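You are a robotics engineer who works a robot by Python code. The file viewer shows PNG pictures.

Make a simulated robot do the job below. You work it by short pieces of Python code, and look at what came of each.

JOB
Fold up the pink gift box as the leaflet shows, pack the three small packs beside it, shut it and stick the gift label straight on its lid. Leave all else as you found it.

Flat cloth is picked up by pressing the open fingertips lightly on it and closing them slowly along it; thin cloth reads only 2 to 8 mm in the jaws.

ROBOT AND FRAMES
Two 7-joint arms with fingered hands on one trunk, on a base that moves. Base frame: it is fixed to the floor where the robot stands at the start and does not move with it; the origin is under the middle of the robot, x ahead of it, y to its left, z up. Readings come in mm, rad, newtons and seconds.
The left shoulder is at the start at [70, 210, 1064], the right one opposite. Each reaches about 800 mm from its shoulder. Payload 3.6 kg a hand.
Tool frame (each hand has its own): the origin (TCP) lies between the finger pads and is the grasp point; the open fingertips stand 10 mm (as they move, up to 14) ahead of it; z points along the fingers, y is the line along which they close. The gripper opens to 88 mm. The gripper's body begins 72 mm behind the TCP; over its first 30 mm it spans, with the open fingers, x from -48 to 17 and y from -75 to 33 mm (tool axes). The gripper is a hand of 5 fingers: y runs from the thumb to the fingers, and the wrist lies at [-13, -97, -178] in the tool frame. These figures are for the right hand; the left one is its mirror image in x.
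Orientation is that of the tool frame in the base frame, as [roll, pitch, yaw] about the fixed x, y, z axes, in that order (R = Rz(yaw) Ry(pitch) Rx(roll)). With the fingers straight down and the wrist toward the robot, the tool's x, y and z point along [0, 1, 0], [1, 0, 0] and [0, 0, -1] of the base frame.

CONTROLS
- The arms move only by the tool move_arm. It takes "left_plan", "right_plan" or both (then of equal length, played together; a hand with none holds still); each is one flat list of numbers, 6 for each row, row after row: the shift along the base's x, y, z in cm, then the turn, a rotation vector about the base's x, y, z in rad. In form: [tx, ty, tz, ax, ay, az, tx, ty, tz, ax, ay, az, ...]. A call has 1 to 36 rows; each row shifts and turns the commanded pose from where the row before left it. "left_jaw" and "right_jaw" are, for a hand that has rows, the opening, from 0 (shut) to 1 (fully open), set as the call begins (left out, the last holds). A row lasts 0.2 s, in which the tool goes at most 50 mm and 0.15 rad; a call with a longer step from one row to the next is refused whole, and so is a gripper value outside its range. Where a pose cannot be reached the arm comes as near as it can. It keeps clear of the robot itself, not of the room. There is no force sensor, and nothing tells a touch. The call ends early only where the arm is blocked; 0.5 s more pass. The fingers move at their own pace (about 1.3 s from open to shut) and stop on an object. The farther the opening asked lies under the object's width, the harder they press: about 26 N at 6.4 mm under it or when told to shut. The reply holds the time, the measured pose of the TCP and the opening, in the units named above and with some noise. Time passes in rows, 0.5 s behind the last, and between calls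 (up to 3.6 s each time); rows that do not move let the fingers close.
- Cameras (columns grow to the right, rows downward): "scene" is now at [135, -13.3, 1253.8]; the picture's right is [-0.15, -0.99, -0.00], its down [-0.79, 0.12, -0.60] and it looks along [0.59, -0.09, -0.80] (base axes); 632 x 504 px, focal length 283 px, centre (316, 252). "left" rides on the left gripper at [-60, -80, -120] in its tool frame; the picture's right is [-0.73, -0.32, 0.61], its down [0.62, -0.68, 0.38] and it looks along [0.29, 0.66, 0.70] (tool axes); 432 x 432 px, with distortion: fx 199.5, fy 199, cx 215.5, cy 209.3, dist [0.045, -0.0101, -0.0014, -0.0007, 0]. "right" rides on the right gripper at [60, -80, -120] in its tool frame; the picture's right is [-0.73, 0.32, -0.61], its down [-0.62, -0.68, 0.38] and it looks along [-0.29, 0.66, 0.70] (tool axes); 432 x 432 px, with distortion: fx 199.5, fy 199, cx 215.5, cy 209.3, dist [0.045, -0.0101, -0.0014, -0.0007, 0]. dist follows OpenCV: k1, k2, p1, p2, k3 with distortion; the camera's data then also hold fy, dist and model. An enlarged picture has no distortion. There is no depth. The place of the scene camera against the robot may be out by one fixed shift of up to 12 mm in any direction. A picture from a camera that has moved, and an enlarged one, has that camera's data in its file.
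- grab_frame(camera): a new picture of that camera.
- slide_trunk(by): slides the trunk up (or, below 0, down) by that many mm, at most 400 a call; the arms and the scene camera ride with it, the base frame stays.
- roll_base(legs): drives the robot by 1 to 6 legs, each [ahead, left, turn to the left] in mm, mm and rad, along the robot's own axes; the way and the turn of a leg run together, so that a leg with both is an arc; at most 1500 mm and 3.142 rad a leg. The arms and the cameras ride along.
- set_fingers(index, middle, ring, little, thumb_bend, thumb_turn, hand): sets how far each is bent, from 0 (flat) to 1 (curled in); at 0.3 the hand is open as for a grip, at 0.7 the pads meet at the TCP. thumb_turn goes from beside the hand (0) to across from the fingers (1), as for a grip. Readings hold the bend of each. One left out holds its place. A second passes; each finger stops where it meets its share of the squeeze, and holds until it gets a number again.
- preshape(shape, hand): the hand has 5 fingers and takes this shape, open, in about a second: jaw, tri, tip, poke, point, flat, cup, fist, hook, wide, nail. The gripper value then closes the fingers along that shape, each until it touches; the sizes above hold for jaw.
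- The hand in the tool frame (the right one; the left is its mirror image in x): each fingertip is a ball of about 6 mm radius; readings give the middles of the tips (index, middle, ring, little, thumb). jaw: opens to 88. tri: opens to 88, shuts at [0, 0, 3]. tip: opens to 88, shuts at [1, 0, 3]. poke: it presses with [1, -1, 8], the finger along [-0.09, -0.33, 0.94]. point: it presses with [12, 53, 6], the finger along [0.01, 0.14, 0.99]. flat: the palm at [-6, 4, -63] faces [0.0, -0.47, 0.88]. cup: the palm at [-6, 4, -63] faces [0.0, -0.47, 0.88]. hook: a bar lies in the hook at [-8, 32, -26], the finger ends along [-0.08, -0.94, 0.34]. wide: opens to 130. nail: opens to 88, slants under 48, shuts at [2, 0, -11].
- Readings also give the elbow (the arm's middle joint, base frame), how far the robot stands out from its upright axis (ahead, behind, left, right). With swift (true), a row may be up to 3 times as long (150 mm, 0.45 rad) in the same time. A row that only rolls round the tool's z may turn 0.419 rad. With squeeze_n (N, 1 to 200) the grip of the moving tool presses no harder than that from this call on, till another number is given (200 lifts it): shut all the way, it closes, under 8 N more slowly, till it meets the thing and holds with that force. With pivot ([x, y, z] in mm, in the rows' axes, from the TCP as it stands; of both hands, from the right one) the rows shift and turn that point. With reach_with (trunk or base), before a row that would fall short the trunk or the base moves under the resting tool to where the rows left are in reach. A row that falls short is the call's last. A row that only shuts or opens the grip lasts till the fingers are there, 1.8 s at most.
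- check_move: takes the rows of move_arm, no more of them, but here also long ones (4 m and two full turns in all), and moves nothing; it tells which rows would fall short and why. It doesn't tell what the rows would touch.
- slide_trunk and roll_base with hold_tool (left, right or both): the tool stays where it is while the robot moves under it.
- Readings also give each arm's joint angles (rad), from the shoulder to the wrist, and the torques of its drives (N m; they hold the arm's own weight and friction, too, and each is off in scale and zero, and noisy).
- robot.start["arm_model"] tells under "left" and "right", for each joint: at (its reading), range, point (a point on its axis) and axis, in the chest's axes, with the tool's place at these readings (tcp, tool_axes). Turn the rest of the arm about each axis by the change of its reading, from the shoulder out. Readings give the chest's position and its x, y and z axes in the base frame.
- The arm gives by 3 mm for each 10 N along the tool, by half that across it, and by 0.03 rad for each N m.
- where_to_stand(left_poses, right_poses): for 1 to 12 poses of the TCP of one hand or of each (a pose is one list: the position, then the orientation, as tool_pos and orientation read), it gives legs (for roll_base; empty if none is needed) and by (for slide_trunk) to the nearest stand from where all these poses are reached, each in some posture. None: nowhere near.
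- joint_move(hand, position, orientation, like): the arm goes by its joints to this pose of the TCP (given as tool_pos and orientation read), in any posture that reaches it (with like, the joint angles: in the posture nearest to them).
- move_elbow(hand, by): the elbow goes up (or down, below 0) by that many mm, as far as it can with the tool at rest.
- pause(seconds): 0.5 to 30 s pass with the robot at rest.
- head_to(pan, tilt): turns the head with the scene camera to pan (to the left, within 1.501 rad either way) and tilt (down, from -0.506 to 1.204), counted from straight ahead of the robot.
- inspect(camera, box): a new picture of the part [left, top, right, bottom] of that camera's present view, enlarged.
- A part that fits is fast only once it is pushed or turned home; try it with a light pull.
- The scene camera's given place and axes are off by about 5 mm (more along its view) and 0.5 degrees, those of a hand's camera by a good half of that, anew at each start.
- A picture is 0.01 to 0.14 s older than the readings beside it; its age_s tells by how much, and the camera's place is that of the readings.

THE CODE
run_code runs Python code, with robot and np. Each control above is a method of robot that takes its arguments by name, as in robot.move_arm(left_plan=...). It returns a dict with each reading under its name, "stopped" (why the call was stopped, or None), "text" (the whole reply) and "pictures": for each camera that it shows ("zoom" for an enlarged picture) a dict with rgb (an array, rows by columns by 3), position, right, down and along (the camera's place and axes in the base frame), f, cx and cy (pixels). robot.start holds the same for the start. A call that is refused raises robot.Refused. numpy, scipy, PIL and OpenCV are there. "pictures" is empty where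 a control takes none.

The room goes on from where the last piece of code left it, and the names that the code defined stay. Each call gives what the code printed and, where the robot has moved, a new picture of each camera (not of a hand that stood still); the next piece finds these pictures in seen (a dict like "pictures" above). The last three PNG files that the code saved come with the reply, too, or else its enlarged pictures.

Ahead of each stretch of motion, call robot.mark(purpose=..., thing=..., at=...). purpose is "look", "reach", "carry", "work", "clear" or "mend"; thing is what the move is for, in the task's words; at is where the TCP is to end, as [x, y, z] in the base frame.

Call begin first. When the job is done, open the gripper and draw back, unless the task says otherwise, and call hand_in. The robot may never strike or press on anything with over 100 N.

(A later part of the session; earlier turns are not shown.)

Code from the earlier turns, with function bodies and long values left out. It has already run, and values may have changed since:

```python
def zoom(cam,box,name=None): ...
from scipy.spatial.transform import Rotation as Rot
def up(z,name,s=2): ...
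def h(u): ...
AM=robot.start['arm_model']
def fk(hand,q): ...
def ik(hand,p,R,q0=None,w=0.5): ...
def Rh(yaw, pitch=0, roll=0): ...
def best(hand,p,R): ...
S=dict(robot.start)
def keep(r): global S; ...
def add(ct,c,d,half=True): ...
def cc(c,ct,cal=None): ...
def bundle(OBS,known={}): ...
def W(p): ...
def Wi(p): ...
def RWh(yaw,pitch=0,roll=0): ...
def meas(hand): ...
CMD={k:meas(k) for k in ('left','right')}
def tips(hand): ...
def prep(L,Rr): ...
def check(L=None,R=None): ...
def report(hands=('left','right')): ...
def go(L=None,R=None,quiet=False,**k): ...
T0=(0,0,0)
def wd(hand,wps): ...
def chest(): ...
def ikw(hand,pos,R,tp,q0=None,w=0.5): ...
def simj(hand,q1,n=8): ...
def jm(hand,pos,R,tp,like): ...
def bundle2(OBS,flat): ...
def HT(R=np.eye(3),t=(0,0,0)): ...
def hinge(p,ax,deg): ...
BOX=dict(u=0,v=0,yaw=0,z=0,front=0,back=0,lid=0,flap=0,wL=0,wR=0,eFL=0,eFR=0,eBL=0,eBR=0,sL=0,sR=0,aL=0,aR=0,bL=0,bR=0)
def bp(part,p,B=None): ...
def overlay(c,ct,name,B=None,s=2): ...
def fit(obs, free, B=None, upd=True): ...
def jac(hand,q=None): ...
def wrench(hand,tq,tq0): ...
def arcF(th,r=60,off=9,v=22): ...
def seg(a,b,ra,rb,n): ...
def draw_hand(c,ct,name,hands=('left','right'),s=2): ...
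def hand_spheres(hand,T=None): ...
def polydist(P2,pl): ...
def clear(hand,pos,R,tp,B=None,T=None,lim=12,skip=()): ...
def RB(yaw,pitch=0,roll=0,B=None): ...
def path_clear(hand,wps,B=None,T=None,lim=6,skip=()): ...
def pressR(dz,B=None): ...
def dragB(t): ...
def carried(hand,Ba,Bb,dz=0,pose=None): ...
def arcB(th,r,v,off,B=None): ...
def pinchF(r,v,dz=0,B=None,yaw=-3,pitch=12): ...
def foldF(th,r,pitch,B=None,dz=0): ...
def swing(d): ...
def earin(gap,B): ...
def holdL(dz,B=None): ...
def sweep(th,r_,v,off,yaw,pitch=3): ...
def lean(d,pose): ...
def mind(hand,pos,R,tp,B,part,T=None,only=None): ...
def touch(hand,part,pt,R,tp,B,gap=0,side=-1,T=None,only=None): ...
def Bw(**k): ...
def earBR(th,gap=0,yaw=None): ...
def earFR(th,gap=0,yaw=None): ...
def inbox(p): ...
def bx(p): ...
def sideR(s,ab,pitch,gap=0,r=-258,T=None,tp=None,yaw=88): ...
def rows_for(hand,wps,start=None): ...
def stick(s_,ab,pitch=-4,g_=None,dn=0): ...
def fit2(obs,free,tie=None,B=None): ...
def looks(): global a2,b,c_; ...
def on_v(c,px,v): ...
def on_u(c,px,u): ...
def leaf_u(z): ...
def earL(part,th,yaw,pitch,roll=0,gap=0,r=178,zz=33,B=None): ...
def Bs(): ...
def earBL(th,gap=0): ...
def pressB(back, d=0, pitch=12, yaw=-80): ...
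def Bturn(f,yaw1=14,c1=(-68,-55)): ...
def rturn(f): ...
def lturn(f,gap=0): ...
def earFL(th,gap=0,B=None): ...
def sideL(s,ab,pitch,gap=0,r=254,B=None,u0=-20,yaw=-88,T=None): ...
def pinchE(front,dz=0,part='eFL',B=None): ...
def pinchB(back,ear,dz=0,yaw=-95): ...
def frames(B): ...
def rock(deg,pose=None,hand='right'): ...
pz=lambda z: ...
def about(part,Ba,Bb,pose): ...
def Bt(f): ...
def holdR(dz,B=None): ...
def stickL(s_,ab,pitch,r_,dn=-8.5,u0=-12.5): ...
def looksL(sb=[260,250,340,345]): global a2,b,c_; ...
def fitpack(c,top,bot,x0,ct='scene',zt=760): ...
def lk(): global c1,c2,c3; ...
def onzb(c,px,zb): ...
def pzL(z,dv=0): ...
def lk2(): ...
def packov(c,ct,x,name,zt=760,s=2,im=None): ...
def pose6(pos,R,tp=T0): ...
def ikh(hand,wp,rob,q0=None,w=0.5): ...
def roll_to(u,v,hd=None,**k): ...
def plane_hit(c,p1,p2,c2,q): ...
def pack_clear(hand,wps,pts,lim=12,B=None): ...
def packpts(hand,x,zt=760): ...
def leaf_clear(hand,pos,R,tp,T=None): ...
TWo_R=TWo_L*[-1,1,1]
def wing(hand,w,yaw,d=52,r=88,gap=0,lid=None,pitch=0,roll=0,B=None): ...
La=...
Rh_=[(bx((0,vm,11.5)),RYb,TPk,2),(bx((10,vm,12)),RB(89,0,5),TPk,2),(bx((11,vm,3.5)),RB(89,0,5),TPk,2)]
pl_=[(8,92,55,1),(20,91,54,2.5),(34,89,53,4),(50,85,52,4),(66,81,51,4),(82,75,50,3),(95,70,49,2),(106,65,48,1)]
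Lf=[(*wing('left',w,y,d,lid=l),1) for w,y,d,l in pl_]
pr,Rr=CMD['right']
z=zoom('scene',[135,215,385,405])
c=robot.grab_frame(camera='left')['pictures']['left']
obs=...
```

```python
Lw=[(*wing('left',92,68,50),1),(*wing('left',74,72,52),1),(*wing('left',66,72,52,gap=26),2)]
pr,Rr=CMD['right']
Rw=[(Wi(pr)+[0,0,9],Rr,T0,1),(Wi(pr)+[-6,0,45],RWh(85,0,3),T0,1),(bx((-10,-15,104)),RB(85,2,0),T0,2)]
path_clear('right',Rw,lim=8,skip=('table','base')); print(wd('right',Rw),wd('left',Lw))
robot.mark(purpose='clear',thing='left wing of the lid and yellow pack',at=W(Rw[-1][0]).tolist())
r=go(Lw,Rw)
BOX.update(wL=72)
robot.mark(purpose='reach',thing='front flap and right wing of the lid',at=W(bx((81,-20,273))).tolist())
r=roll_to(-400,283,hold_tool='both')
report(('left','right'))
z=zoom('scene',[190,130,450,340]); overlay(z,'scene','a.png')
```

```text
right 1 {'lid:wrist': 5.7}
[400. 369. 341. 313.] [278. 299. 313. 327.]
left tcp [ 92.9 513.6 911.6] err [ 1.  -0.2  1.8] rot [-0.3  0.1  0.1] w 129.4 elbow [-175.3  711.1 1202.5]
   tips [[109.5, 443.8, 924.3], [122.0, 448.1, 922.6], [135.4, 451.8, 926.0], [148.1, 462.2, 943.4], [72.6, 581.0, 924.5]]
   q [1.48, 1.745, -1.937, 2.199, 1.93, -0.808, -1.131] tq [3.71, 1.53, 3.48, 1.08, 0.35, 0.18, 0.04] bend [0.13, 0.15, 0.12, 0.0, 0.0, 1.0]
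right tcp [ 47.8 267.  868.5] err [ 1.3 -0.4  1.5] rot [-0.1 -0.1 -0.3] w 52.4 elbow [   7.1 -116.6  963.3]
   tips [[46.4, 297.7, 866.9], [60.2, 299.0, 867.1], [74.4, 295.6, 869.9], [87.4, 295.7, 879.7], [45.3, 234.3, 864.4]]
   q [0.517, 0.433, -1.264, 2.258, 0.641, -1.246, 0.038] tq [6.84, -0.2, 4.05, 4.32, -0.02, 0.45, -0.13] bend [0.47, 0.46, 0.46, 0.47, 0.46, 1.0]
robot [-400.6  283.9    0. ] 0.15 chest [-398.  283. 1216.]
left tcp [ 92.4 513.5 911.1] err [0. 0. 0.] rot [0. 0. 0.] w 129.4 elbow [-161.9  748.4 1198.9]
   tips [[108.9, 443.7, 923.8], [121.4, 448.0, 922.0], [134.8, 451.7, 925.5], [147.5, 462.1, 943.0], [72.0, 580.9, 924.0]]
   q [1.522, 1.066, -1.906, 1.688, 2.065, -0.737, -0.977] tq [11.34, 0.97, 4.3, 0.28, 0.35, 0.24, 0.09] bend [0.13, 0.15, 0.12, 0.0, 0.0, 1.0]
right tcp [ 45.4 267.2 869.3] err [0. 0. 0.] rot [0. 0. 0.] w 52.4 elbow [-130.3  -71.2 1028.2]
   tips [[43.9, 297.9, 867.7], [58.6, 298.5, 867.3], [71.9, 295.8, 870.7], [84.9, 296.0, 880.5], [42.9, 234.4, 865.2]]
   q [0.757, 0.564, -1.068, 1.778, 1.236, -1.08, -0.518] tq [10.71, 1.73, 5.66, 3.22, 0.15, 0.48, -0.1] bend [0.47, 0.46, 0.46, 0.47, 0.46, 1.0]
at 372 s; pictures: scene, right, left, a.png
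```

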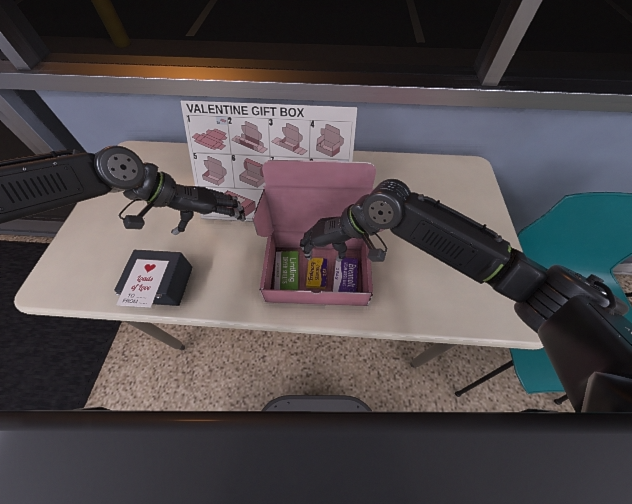

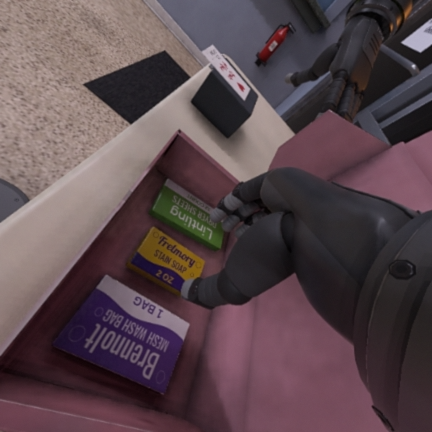

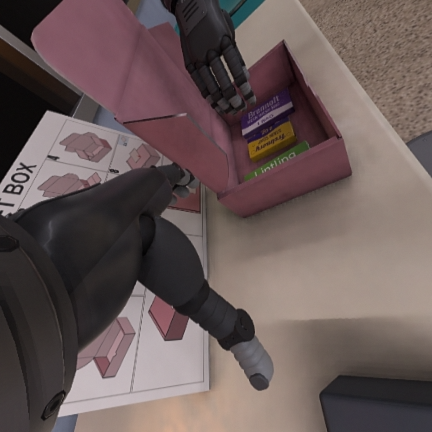

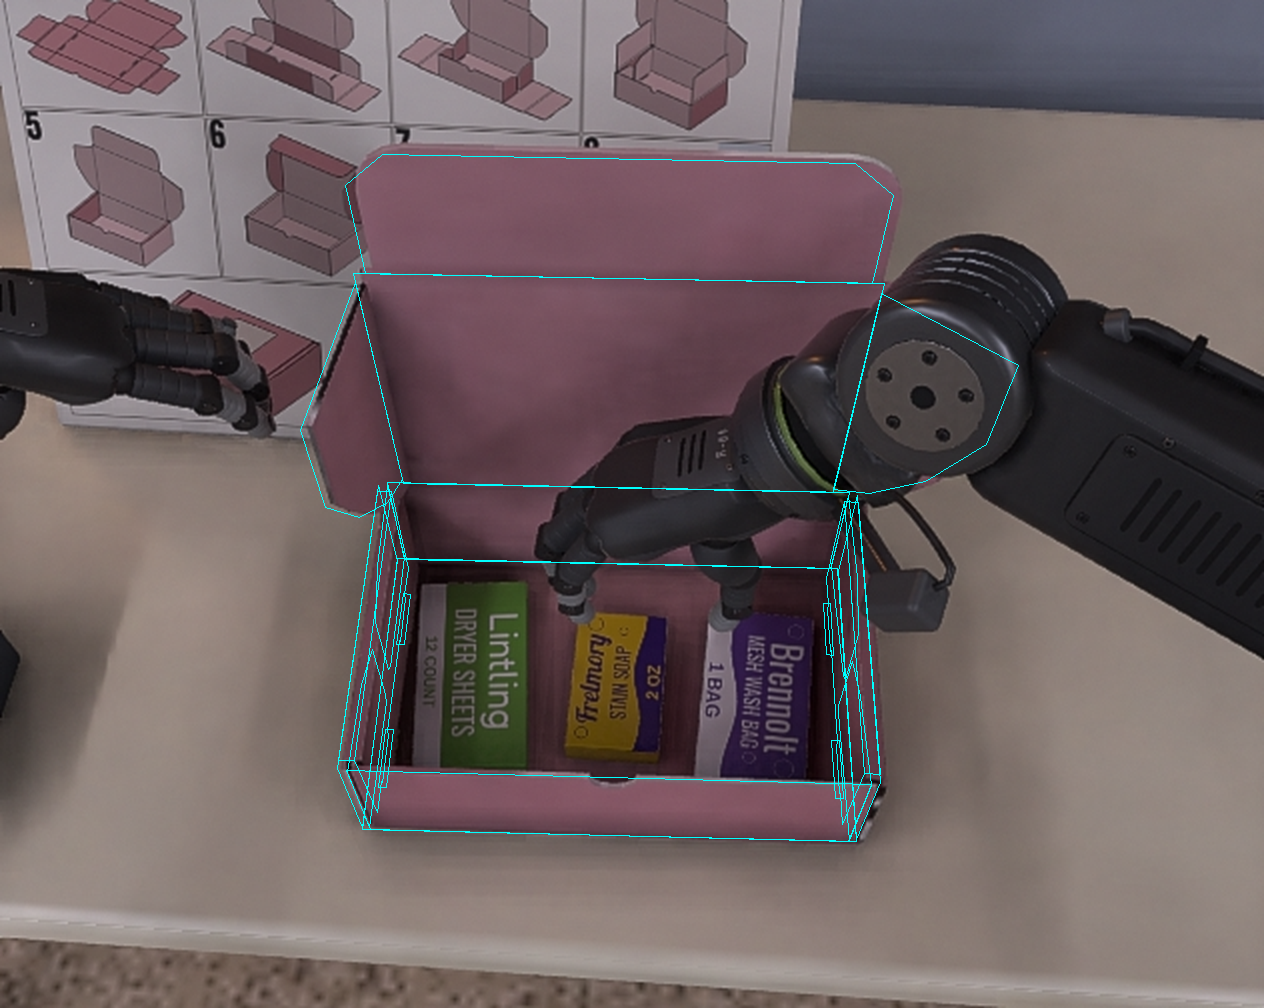

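```python
obs=[(z,'scene','front',(-152,120.5),(350,769)),(z,'scene','base',(-81,124.5,-2),(367,831)),(z,'scene','base',(-81,-124.5,-2),(862,841)),
(z,'scene','lid',(309,112),(362,271)),(z,'scene','wL',(279,176),(309,428)),(z,'scene','wL',(221,176),(330,508)),(z,'scene','flap',(374,90),(392,149)),(z,'scene','flap',(374,-90),(862,159))]
BOX.update(fit2(obs,['u','v','yaw','lid','wL']))
TPn=np.array([0,0,2.5])
def flapL(f,pitch,s=45,lid=None,dz=0,v=-15):
    B=Bw(flap=f); 
    if lid is not None: B['lid']=lid
    return (bp('flap',(309+s,v,-1.2),B)+[0,0,dz],RB(0,pitch),TPn)
Lw=[(np.array([88,522,1000.]),RWh(-62,2),T0,2),(np.array([95,460,1085.]),RWh(-40,4),T0,3),(np.array([125,330,1092.]),RWh(-12,5),T0,4),(*flapL(0,5,dz=42),2),(*flapL(0,5),2)]
T52=np.array([[-5,32,4],[9,32,3],[23,32,0],[36,31,-11],[0,-32,2.]])
Rw=[(bx((-14,-90,118)),RB(84,2),T0,2),(bx((-12,-200,140)),RB(84,0),T0,3),(bx((20,-272,148)),RB(87,0),T0,2),(bx((78,-208,160)),RB(90),TWo_R[0],2),(*wing('right',16,91,55,gap=12),1),(*wing('right',16,91,55,gap=3),1)]
path_clear('left',Lw,T=T52,lim=10); path_clear('right',Rw,T=TWo_R,lim=8); print(wd('left',Lw),wd('right',Rw)); check(Lw,Rw)
Lfl=[(*flapL(f,p),1) for f,p in [(6,13),(15,21),(26,29),(38,37),(50,45),(63,53),(76,61),(90,68),(104,74)]]
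print(robot.check_move(**prep(Lw+Lfl,None)[0])['text'][:300]); print(wd('left',Lw+Lfl)[-9:])
print(ikh('left',Lfl[-1],(-398,283,1216)))
```

```text
{'u': 56.9, 'v': 279.4, 'yaw': -1.3, 'lid': 1.8, 'wL': 72.3} res mm [ 1.2  0.6  0.6 -0.5 -0.3  0.9 -0.9 -0.3 -0.6 -0.1  1.  -1.2 -0.8  0.6  0.   0.1]
   right 11 {'wR:f0': 2.8}
[422. 404. 385. 368. 356. 351. 352. 360. 374. 393. 417. 416. 416.] [412. 404. 401. 402. 405. 429. 456. 488. 520. 519. 511.]
13 rows: every row is in reach
left fingertips at the last pose, as now bent (base frame): [[740.0, -148.0, 1056.0], [738.0, -134.0, 1055.0], [735.0, -120.0, 1058.0], [725.0, -107.0, 1076.0], [600.0, -168.0, 1045.0]]
right fingertips at the last pose, as now bent (base frame): [[702.0, -345.0, 907.0], [716.0, -342.0, 907.0], [729.0, -339.0, 910.0], [742.0, -334.0, 920.0], [720.0, -407.0, 907.0]]
left hand would fall short: row 18, 19, 20, 21, 22 (row 18: the arm would meet the robot's body; short by 6.0 mm and 0.087 rad; another posture of the arm reaches the last pose; with reach_with the robot looks for a place from which the rows are in reach)
left fingertips at the last pose, as now ben
[393. 373. 357. 348. 347. 355. 371. 392. 416.]
(array([ 0.3,  0.3, -1.1,  1.8,  1.6,  1.1, -1.5]), np.float64(0.01), np.float64(0.28), 'elbow', array([-230.,  546.,  929.]), 'wrist', array([-107.,  281.,  937.]), 'd', 415)
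at 372 s; pictures: scene
```

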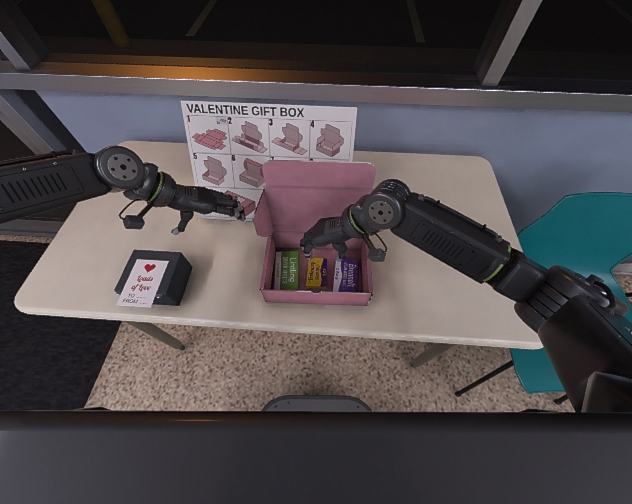

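```python
def flapL(f,pitch,s=45,lid=None,dz=0,v=-15,roll=0):
    B=Bw(flap=f); 
    if lid is not None: B['lid']=lid
    R=RB(0,pitch)@Rot.from_euler('y',roll,degrees=True).as_matrix()
    return (bp('flap',(309+s,v,-1.2),B)+[0,0,dz],R,TPn)
seq=[(6,13),(15,21),(26,29),(38,37),(50,45),(63,53),(76,61),(90,68),(104,72)]
for v_ in (-15,30,70):
  for ro in (0,20,-20):
    Lw_=[(np.array([88,522,1000.]),RWh(-62,2),T0,2),(np.array([95,470,1085.]),RWh(-40,4),T0,3),(*flapL(0,5,dz=48,v=v_,roll=ro),4),(*flapL(0,5,v=v_,roll=ro),2)]
    Lfl=[(*flapL(f,p,v=v_,roll=ro),1) for f,p in seq]
    kw,_,n=prep(Lw_+Lfl,None); print(v_,ro,n,robot.check_move(**kw)['text'].split('\n')[0][:170])
print(AM['left']['axis'][-1],AM['left']['tool_axes'])
```

```text
-15 0 21 left hand would fall short: row 17, 18, 19, 20, 21 (row 17: the arm would meet the robot's body; short by 5.0 mm and 0.087 rad; another posture of the arm reaches the las
-15 20 22 left hand would fall short: row 17, 18, 19, 20, 21, 22 (row 17: the arm would meet the robot's body; short by 5.0 mm and 0.07 rad; another posture of the arm reaches the 
-15 -20 21 every row is in reach
30 0 21 left hand would fall short: row 17, 18, 19, 20, 21 (row 17: joint 3, 6 at its end (1 is at the shoulder); short by 10.0 mm and 0.14 rad; another posture of the arm reache
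30 20 22 left hand would fall short: row 18, 19, 20, 21, 22 (row 18: joint 6 at its end (1 is at the shoulder); short by 10.0 mm and 0.14 rad; another posture of the arm reaches t
30 -20 21 every row is in reach
70 0 21 left hand would fall short: row 17, 18, 19, 20, 21 (row 17: joint 3, 6 at its end (1 is at the shoulder); short by 10.0 mm and 0.14 rad; another posture of the arm reache
70 20 22 left hand would fall short: row 17, 18, 19, 20, 21, 22 (row 17: joint 3, 6 at its end (1 is at the shoulder); short by 4.0 mm and 0.052 rad; another posture of the arm re
70 -20 21 every row is in reach
[-0.6047, 0.0007, 0.7964] [[-0.0001, 1.0, -0.001], [1.0, 0.0001, 0.0037], [0.0037, -0.001, -1.0]]
at 372 s; pictures: scene
```

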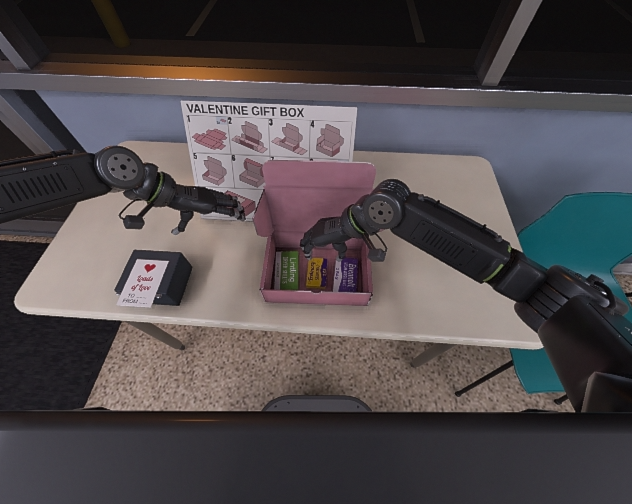

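```python
RO=-20
Lw=[(np.array([88,522,1000.]),RWh(-62,2),T0,2),(np.array([95,470,1085.]),RWh(-40,4),T0,3),(np.array([128,320,1094.]),RWh(-10,5,-15),T0,4),(*flapL(0,5,dz=46,roll=RO),2),(*flapL(0,5,roll=RO),2)]
path_clear('left',Lw,T=T52,lim=10)
kw,_,n=prep(Lw+[(*flapL(f,p,roll=RO),1) for f,p in seq],None); t_=robot.check_move(**kw)['text'].split('\n')[0][:170]; print(t_)
if 'every row' in t_:
    robot.mark(purpose='reach',thing='front flap and right wing of the lid',at=pose6(*Lw[-1][:3])[:3])
    r=go(Lw,Rw,left_jaw=0.4,right_jaw=1.0)
    z=zoom('scene',[200,110,460,320]); overlay(z,'scene','a.png')
    c=robot.grab_frame(camera='left')['pictures']['left']; overlay(c,'left','b.png')
    c=robot.grab_frame(camera='right')['pictures']['right']; overlay(c,'right','c.png')
```

```text
every row is in reach
left tcp [ 136.8  262.6 1036.3] err [-0.1 -0.8 -2. ] rot [ 0.2  0.2 -0.1] w 50.5 elbow [ -54.6  612.9 1254. ]
   tips [[168.6, 255.8, 1037.6], [170.3, 270.6, 1032.8], [170.7, 283.5, 1031.5], [171.5, 297.7, 1036.2], [105.1, 262.4, 1031.1]]
   q [1.766, 0.496, -1.847, 1.929, 0.88, -0.993, 1.805] tq [12.87, 1.51, 4.4, -0.74, -0.33, 0.17, -0.06] bend [0.46, 0.46, 0.46, 0.46, 0.49, 0.99]
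right tcp [133.9  37.8 909.3] err [-0.6 -2.2 -1.2] rot [ 0.1 -0.1  0.1] w 129.4 elbow [-134.7 -147.  1115.1]
   tips [[128.4, 107.5, 922.0], [143.1, 109.1, 920.3], [157.4, 108.3, 923.4], [171.9, 101.8, 939.6], [133.7, -33.4, 922.3]]
   q [1.087, 0.881, -1.189, 1.337, 1.894, -1.264, -1.279] tq [12.85, 3.07, 6.2, 1.35, 0.35, 0.17, -0.05] bend [0.13, 0.15, 0.12, 0.0, 0.0, 1.0]
at 376 s; pictures: scene, right, left, a.png, b.png, c.png
```

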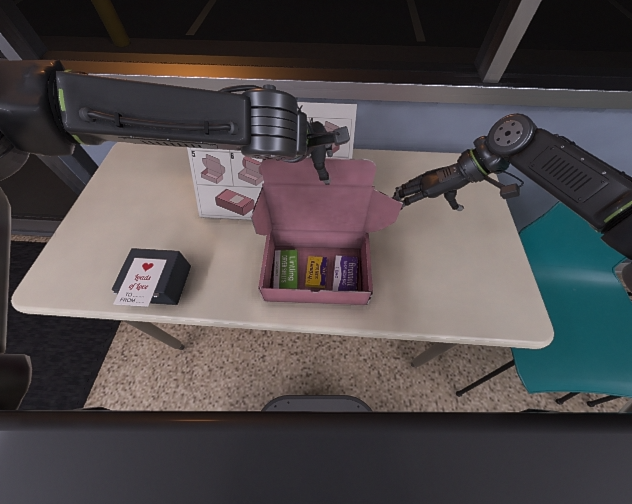

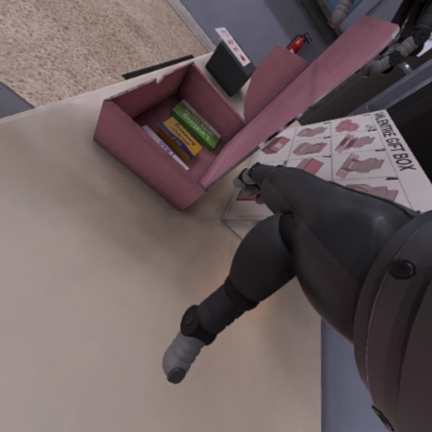

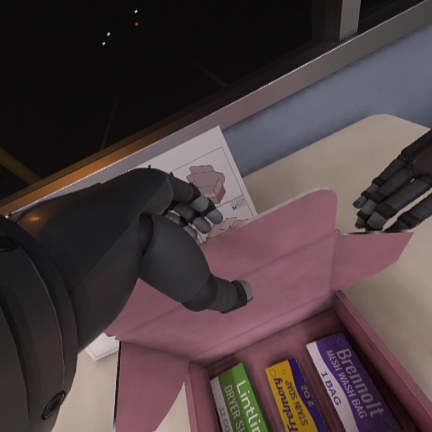

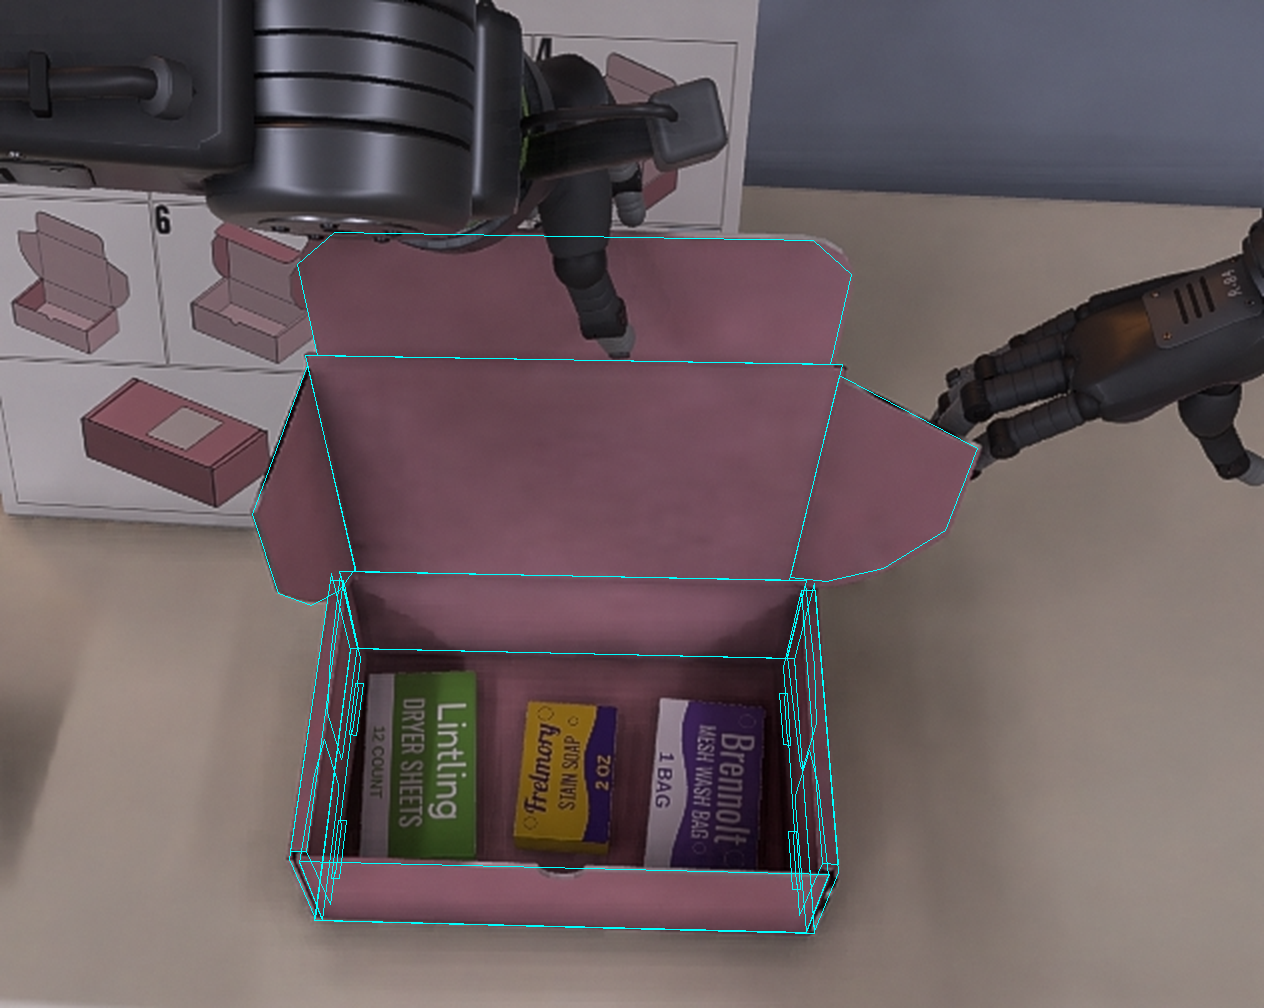

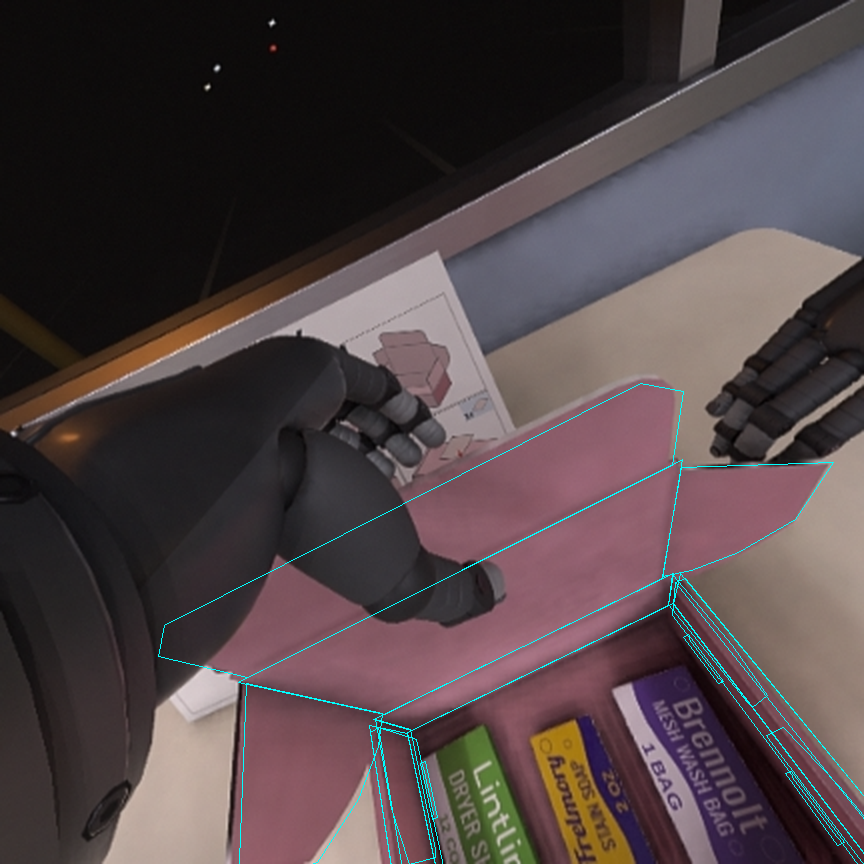

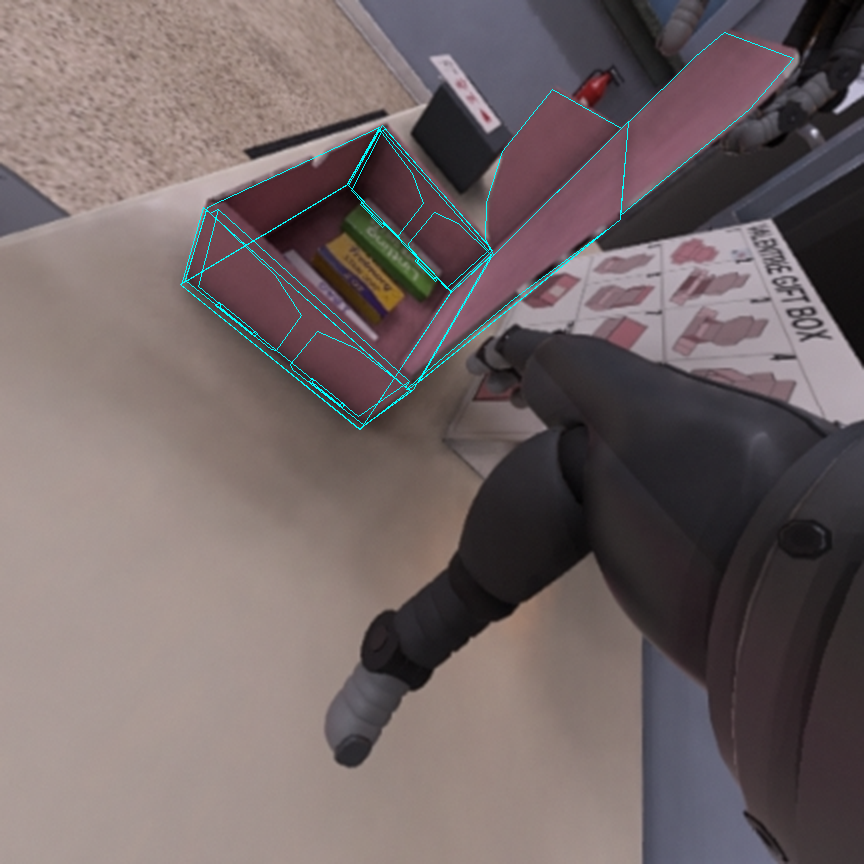

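```python
Z_lab3=zoom('scene',[100,235,200,315]); ZR_lab=zoom('right',[195,15,275,105])
robot.mark(purpose='work',thing='hold the lid by its front flap',at=CMD['left'][0].tolist())
r=go([(*flapL(0,5,roll=RO),1)],None,left_jaw=0.0,squeeze_n=200)
print(S['left_fingertips'])
z=zoom('scene',[200,110,460,320]); overlay(z,'scene','a.png')
c=robot.grab_frame(camera='right')['pictures']['right']; overlay(c,'right','c.png')
```

```text
left tcp [ 136.5  262.6 1038.2] err [-0.4 -0.8 -0.1] rot [ 0.2  0.2 -0.2] w 0.0 elbow [ -53.5  614.4 1256.2]
   tips [[137.8, 257.2, 1036.9], [138.4, 269.2, 1032.4], [138.1, 285.1, 1030.2], [138.2, 300.4, 1035.9], [128.6, 260.1, 1034.7]]
   q [1.766, 0.499, -1.845, 1.932, 0.881, -0.993, 1.803] tq [14.02, 1.65, 5.33, -0.76, -0.35, 0.11, 0.11] bend [0.7, 0.71, 0.72, 0.72, 0.69, 1.0]
[[-4.6, 1.3, 3.2], [8.2, 1.2, 3.3], [23.9, 0.3, -0.1], [36.3, 0.5, -10.6], [-1.6, -8.1, 3.6]]
at 379 s; pictures: scene, left, a.png, c.png
```

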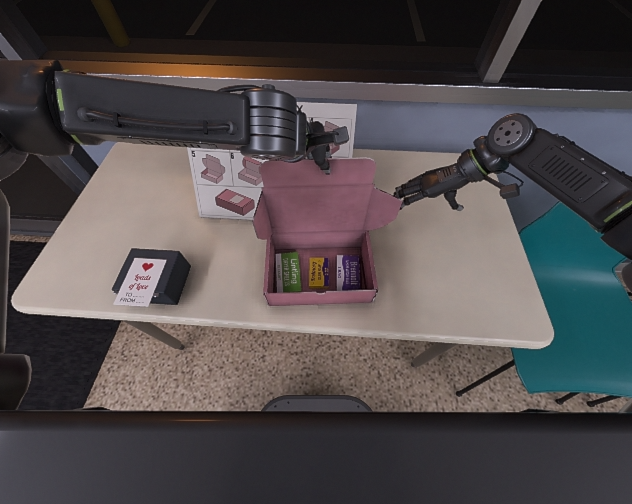

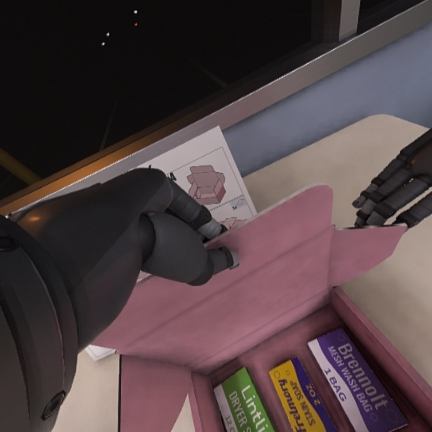

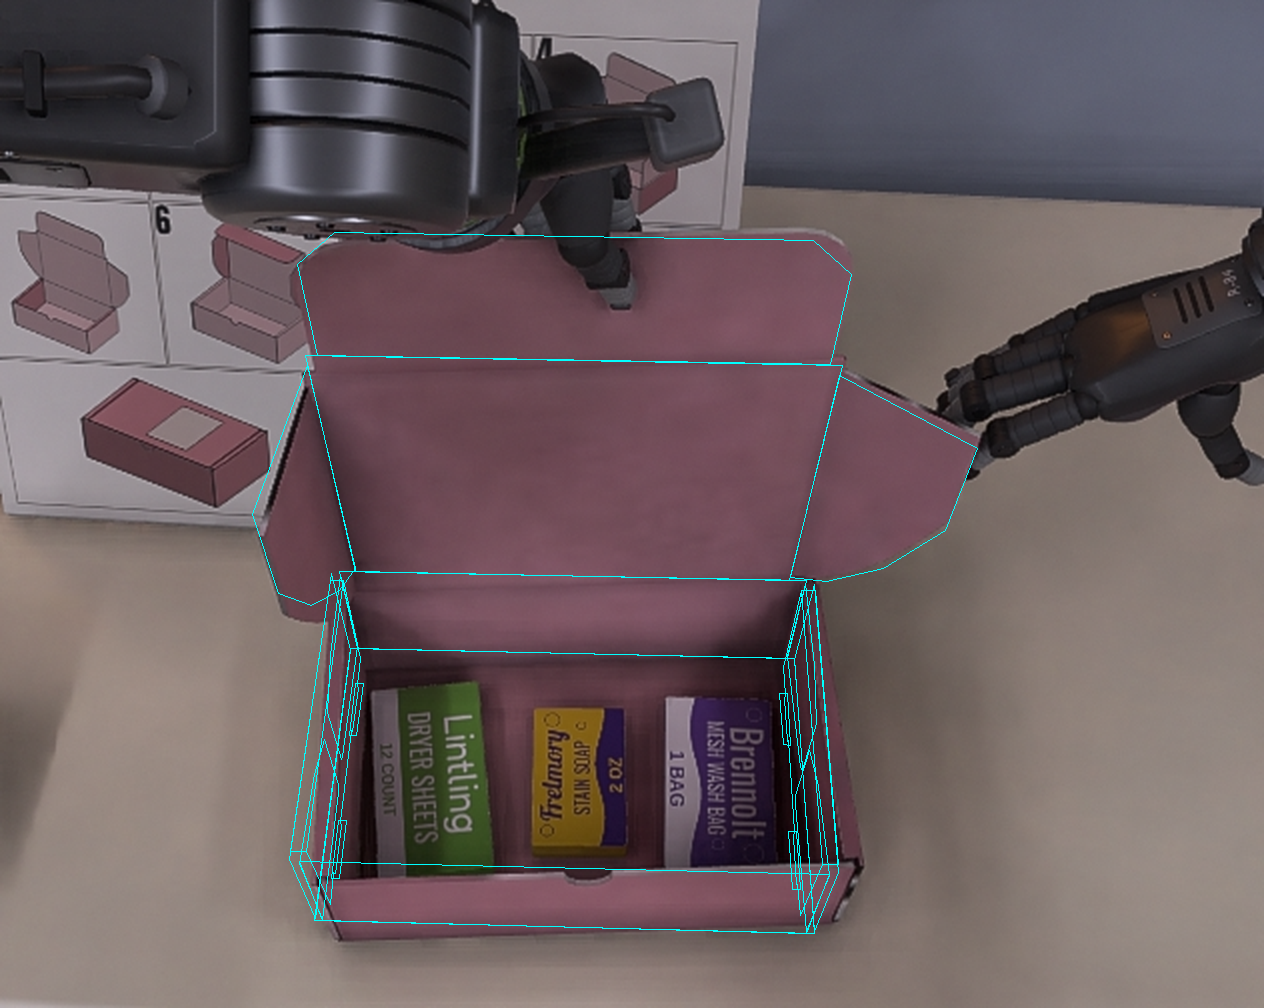

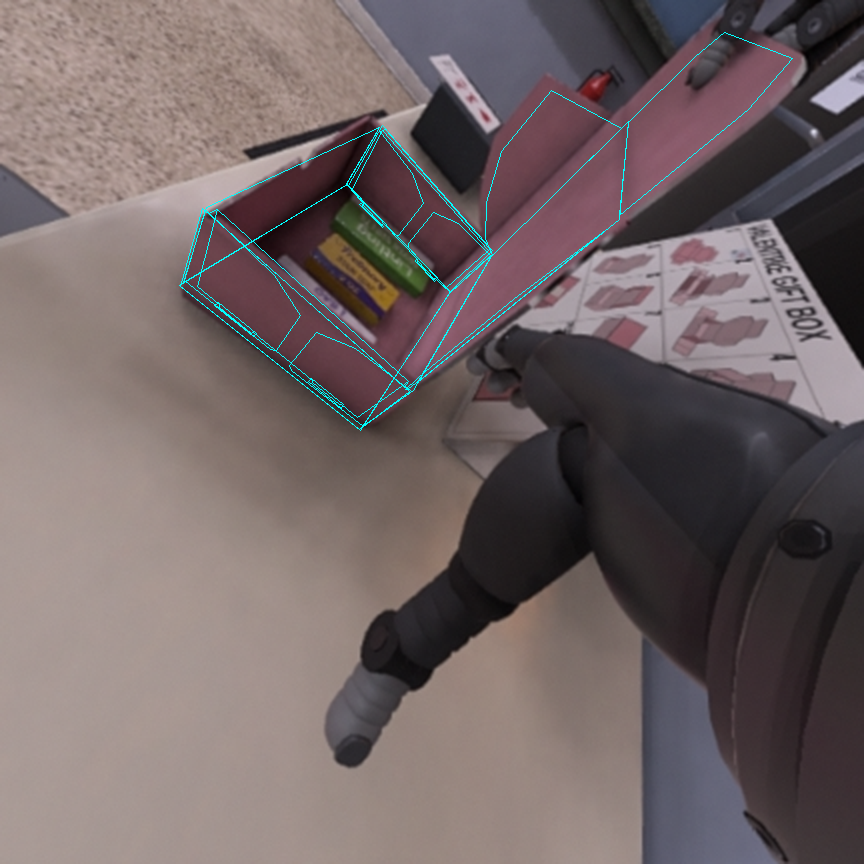

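```python
obs=[(z,'scene','front',(-152,120.5),(325,881)),(z,'scene','front',(-152,-120.5),(852,864)),(z,'scene','base',(-81,124.5,-2),(340,941)),(z,'scene','base',(-81,-124.5,-2),(836,923)),
(z,'scene','lid',(309,-112),(844,357)),(z,'scene','wL',(279,176),(260,536)),(z,'scene','wR',(279,-176),(979,433)),(z,'scene','flap',(374,-90),(815,231))]
BOX.update(fit2(obs,['u','v','yaw','lid','wL','wR']))
B1=Bw(yaw=BOX['yaw']-2.0,v=BOX['v']+2.8)
pl_=[(24,91,54),(37,89,53),(51,86,52),(66,81,51),(81,76,50),(94,71,49),(104,66,48)]
Rf=[(*wing('right',w,y,d,B=B1),1) for w,y,d in pl_]
print(inbox(tips('right')[0]).round(),[inbox(w[0]).round() for w in Rf]); print(wd('right',Rf))
robot.mark(purpose='work',thing='fold in the right wing of the lid',at=pose6(*Rf[-1][:3])[:3])
r=go(None,Rf)
BOX.update(B1); BOX.update(wR=104)
z=zoom('scene',[200,110,460,320]); overlay(z,'scene','a.png')
c=robot.grab_frame(camera='right')['pictures']['right']; overlay(c,'right','c.png')
```

```text
{'u': 54.6, 'v': 272.5, 'yaw': 2.5, 'lid': 1.8, 'wL': 71.6, 'wR': 17.0} res mm [-0.8  0.5  1.1 -0.8 -1.2  0.4  0.2 -0.1 -0.  -0.7  0.1 -0.6  0.2  0.   0.4  0.9]
[  67. -168.  159.] [array([  61., -164.,  160.]), array([  50., -159.,  160.]), array([  41., -150.,  160.]), array([  33., -139.,  159.]), array([  29., -126.,  159.]), array([  28., -115.,  159.]), array([  29., -107.,  159.])]
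[506. 489. 470. 446. 425. 407. 392.]
right tcp [ 64.9 100.8 909.1] err [ 0.1 -0.3 -0.8] rot [-0.2 -0.1 -0.1] w 129.5 elbow [-181.4 -189.2 1128.3]
   tips [[87.0, 166.7, 920.9], [101.7, 162.7, 919.9], [114.5, 156.3, 923.1], [125.1, 145.0, 940.1], [36.5, 35.7, 922.3]]
   q [1.018, 1.08, -1.281, 1.927, 1.517, -0.866, -0.438] tq [9.92, 2.05, 7.31, 2.66, 0.45, 1.03, -0.05] bend [0.13, 0.15, 0.12, 0.0, 0.0, 1.0]
at 381 s; pictures: scene, right, a.png, c.png
```

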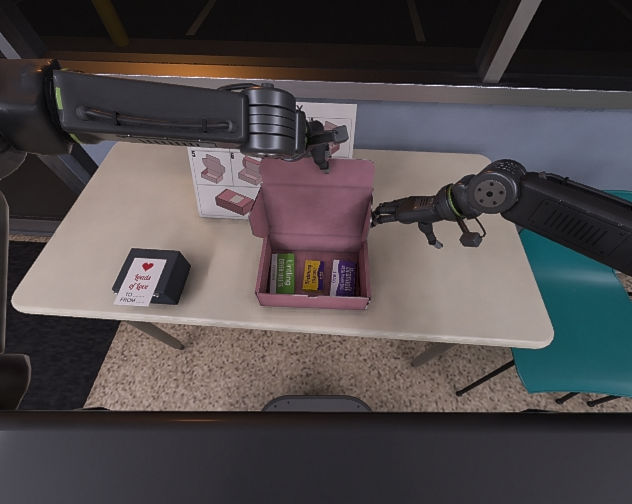

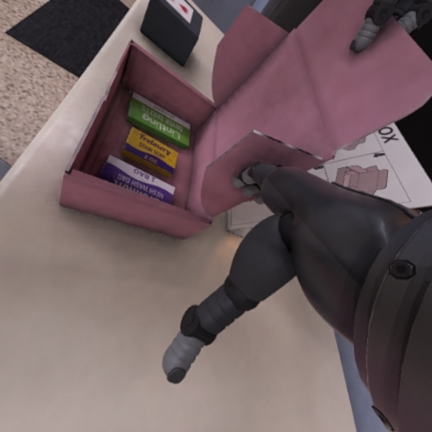

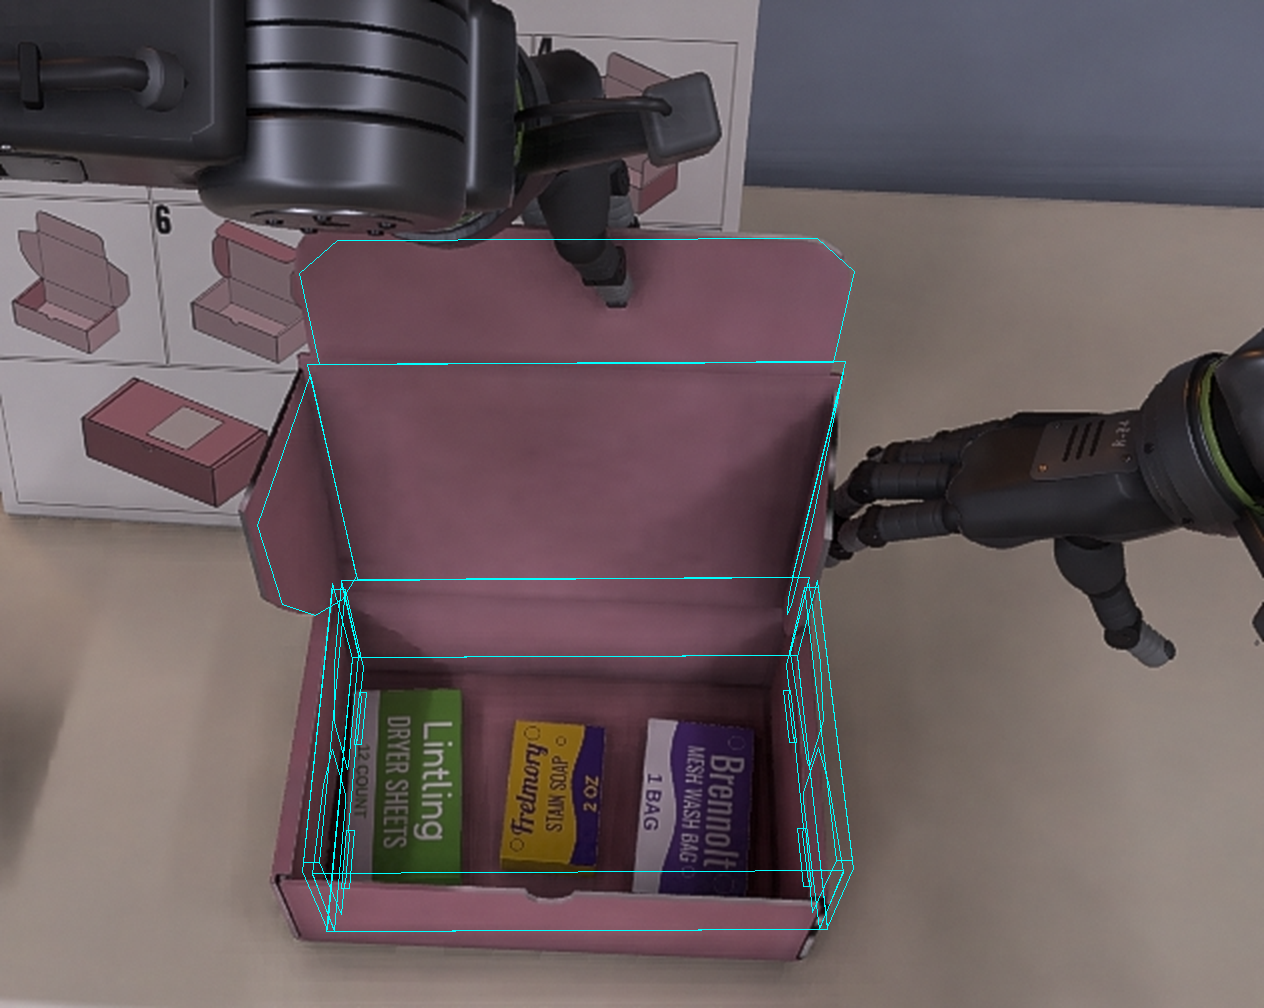

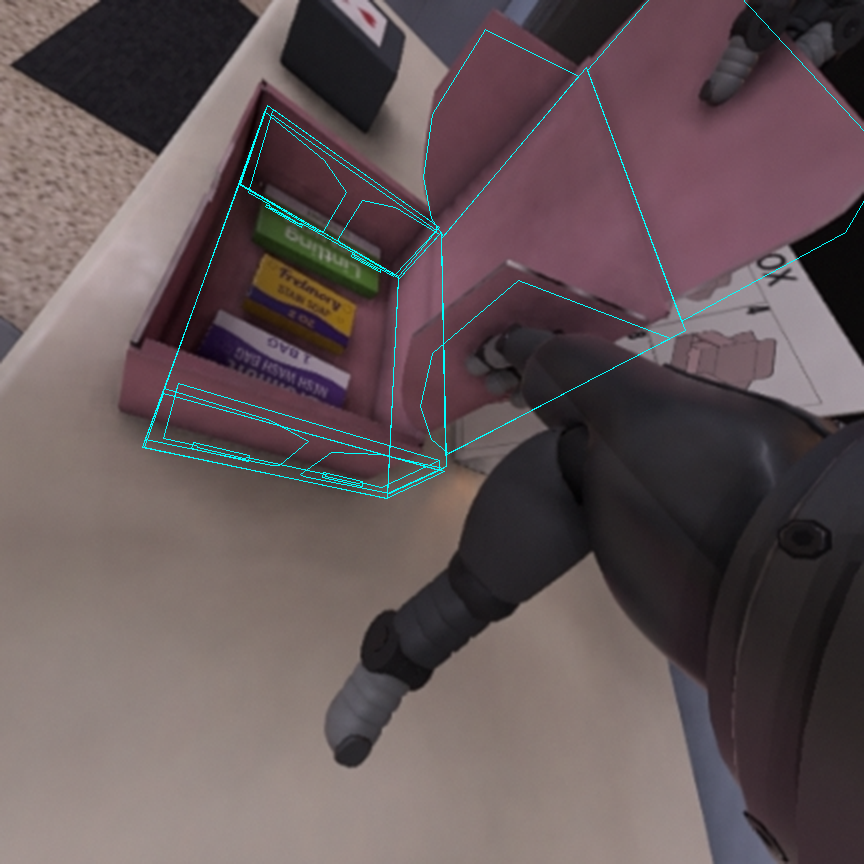

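```python
obs=[(z,'scene','front',(-152,120.5),(282,878)),(z,'scene','front',(-152,-120.5),(818,902)),(z,'scene','base',(-81,124.5,-2),(300,939)),(z,'scene','base',(-81,-124.5,-2),(802,959)),
(z,'scene','lid',(309,-112),(838,370)),(z,'scene','lid',(309,112),(303,356)),(z,'scene','wL',(279,176),(243,512)),(z,'scene','flap',(374,-90),(815,240)),
(c,'right','wR',(279,-176),(510,264)),(c,'right','wL',(279,176),(497,12)),(c,'right','base',(-81,-124.5,-2),(121,408)),(c,'right','front',(-152,-120.5),(137,338)),(c,'right','front',(-152,120.5),(265,84)),(c,'right','lid',(309,112),(591,58))]
B=fit2(obs,['u','v','yaw','lid','wL','wR','flap','rx','z']); BOX.update(B)
overlay(z,'scene','a.png'); overlay(c,'right','c.png')
print(inbox(tips('right')[0]))
```

```text
{'u': 44.3, 'v': 286.3, 'yaw': -2.2, 'lid': -0.8, 'wL': 74.6, 'wR': 92.2, 'flap': 0.5, 'rx': 0.7, 'z': 4.8} res mm [-2.2 -0.7 -0.6 -0.7 -2.9 -1.4 -1.1  0.1  0.2  0.5 -3.2 -2.6 -0.3 -0.8 -1.8  0.2  0.5 -0.  -2.3 -0.2 -3.2  4.6 -2.2  3.3 -0.3  2.6  3.2 -1.5]
[  47.2 -116.   154.5]
at 381 s; pictures: a.png, c.png
```

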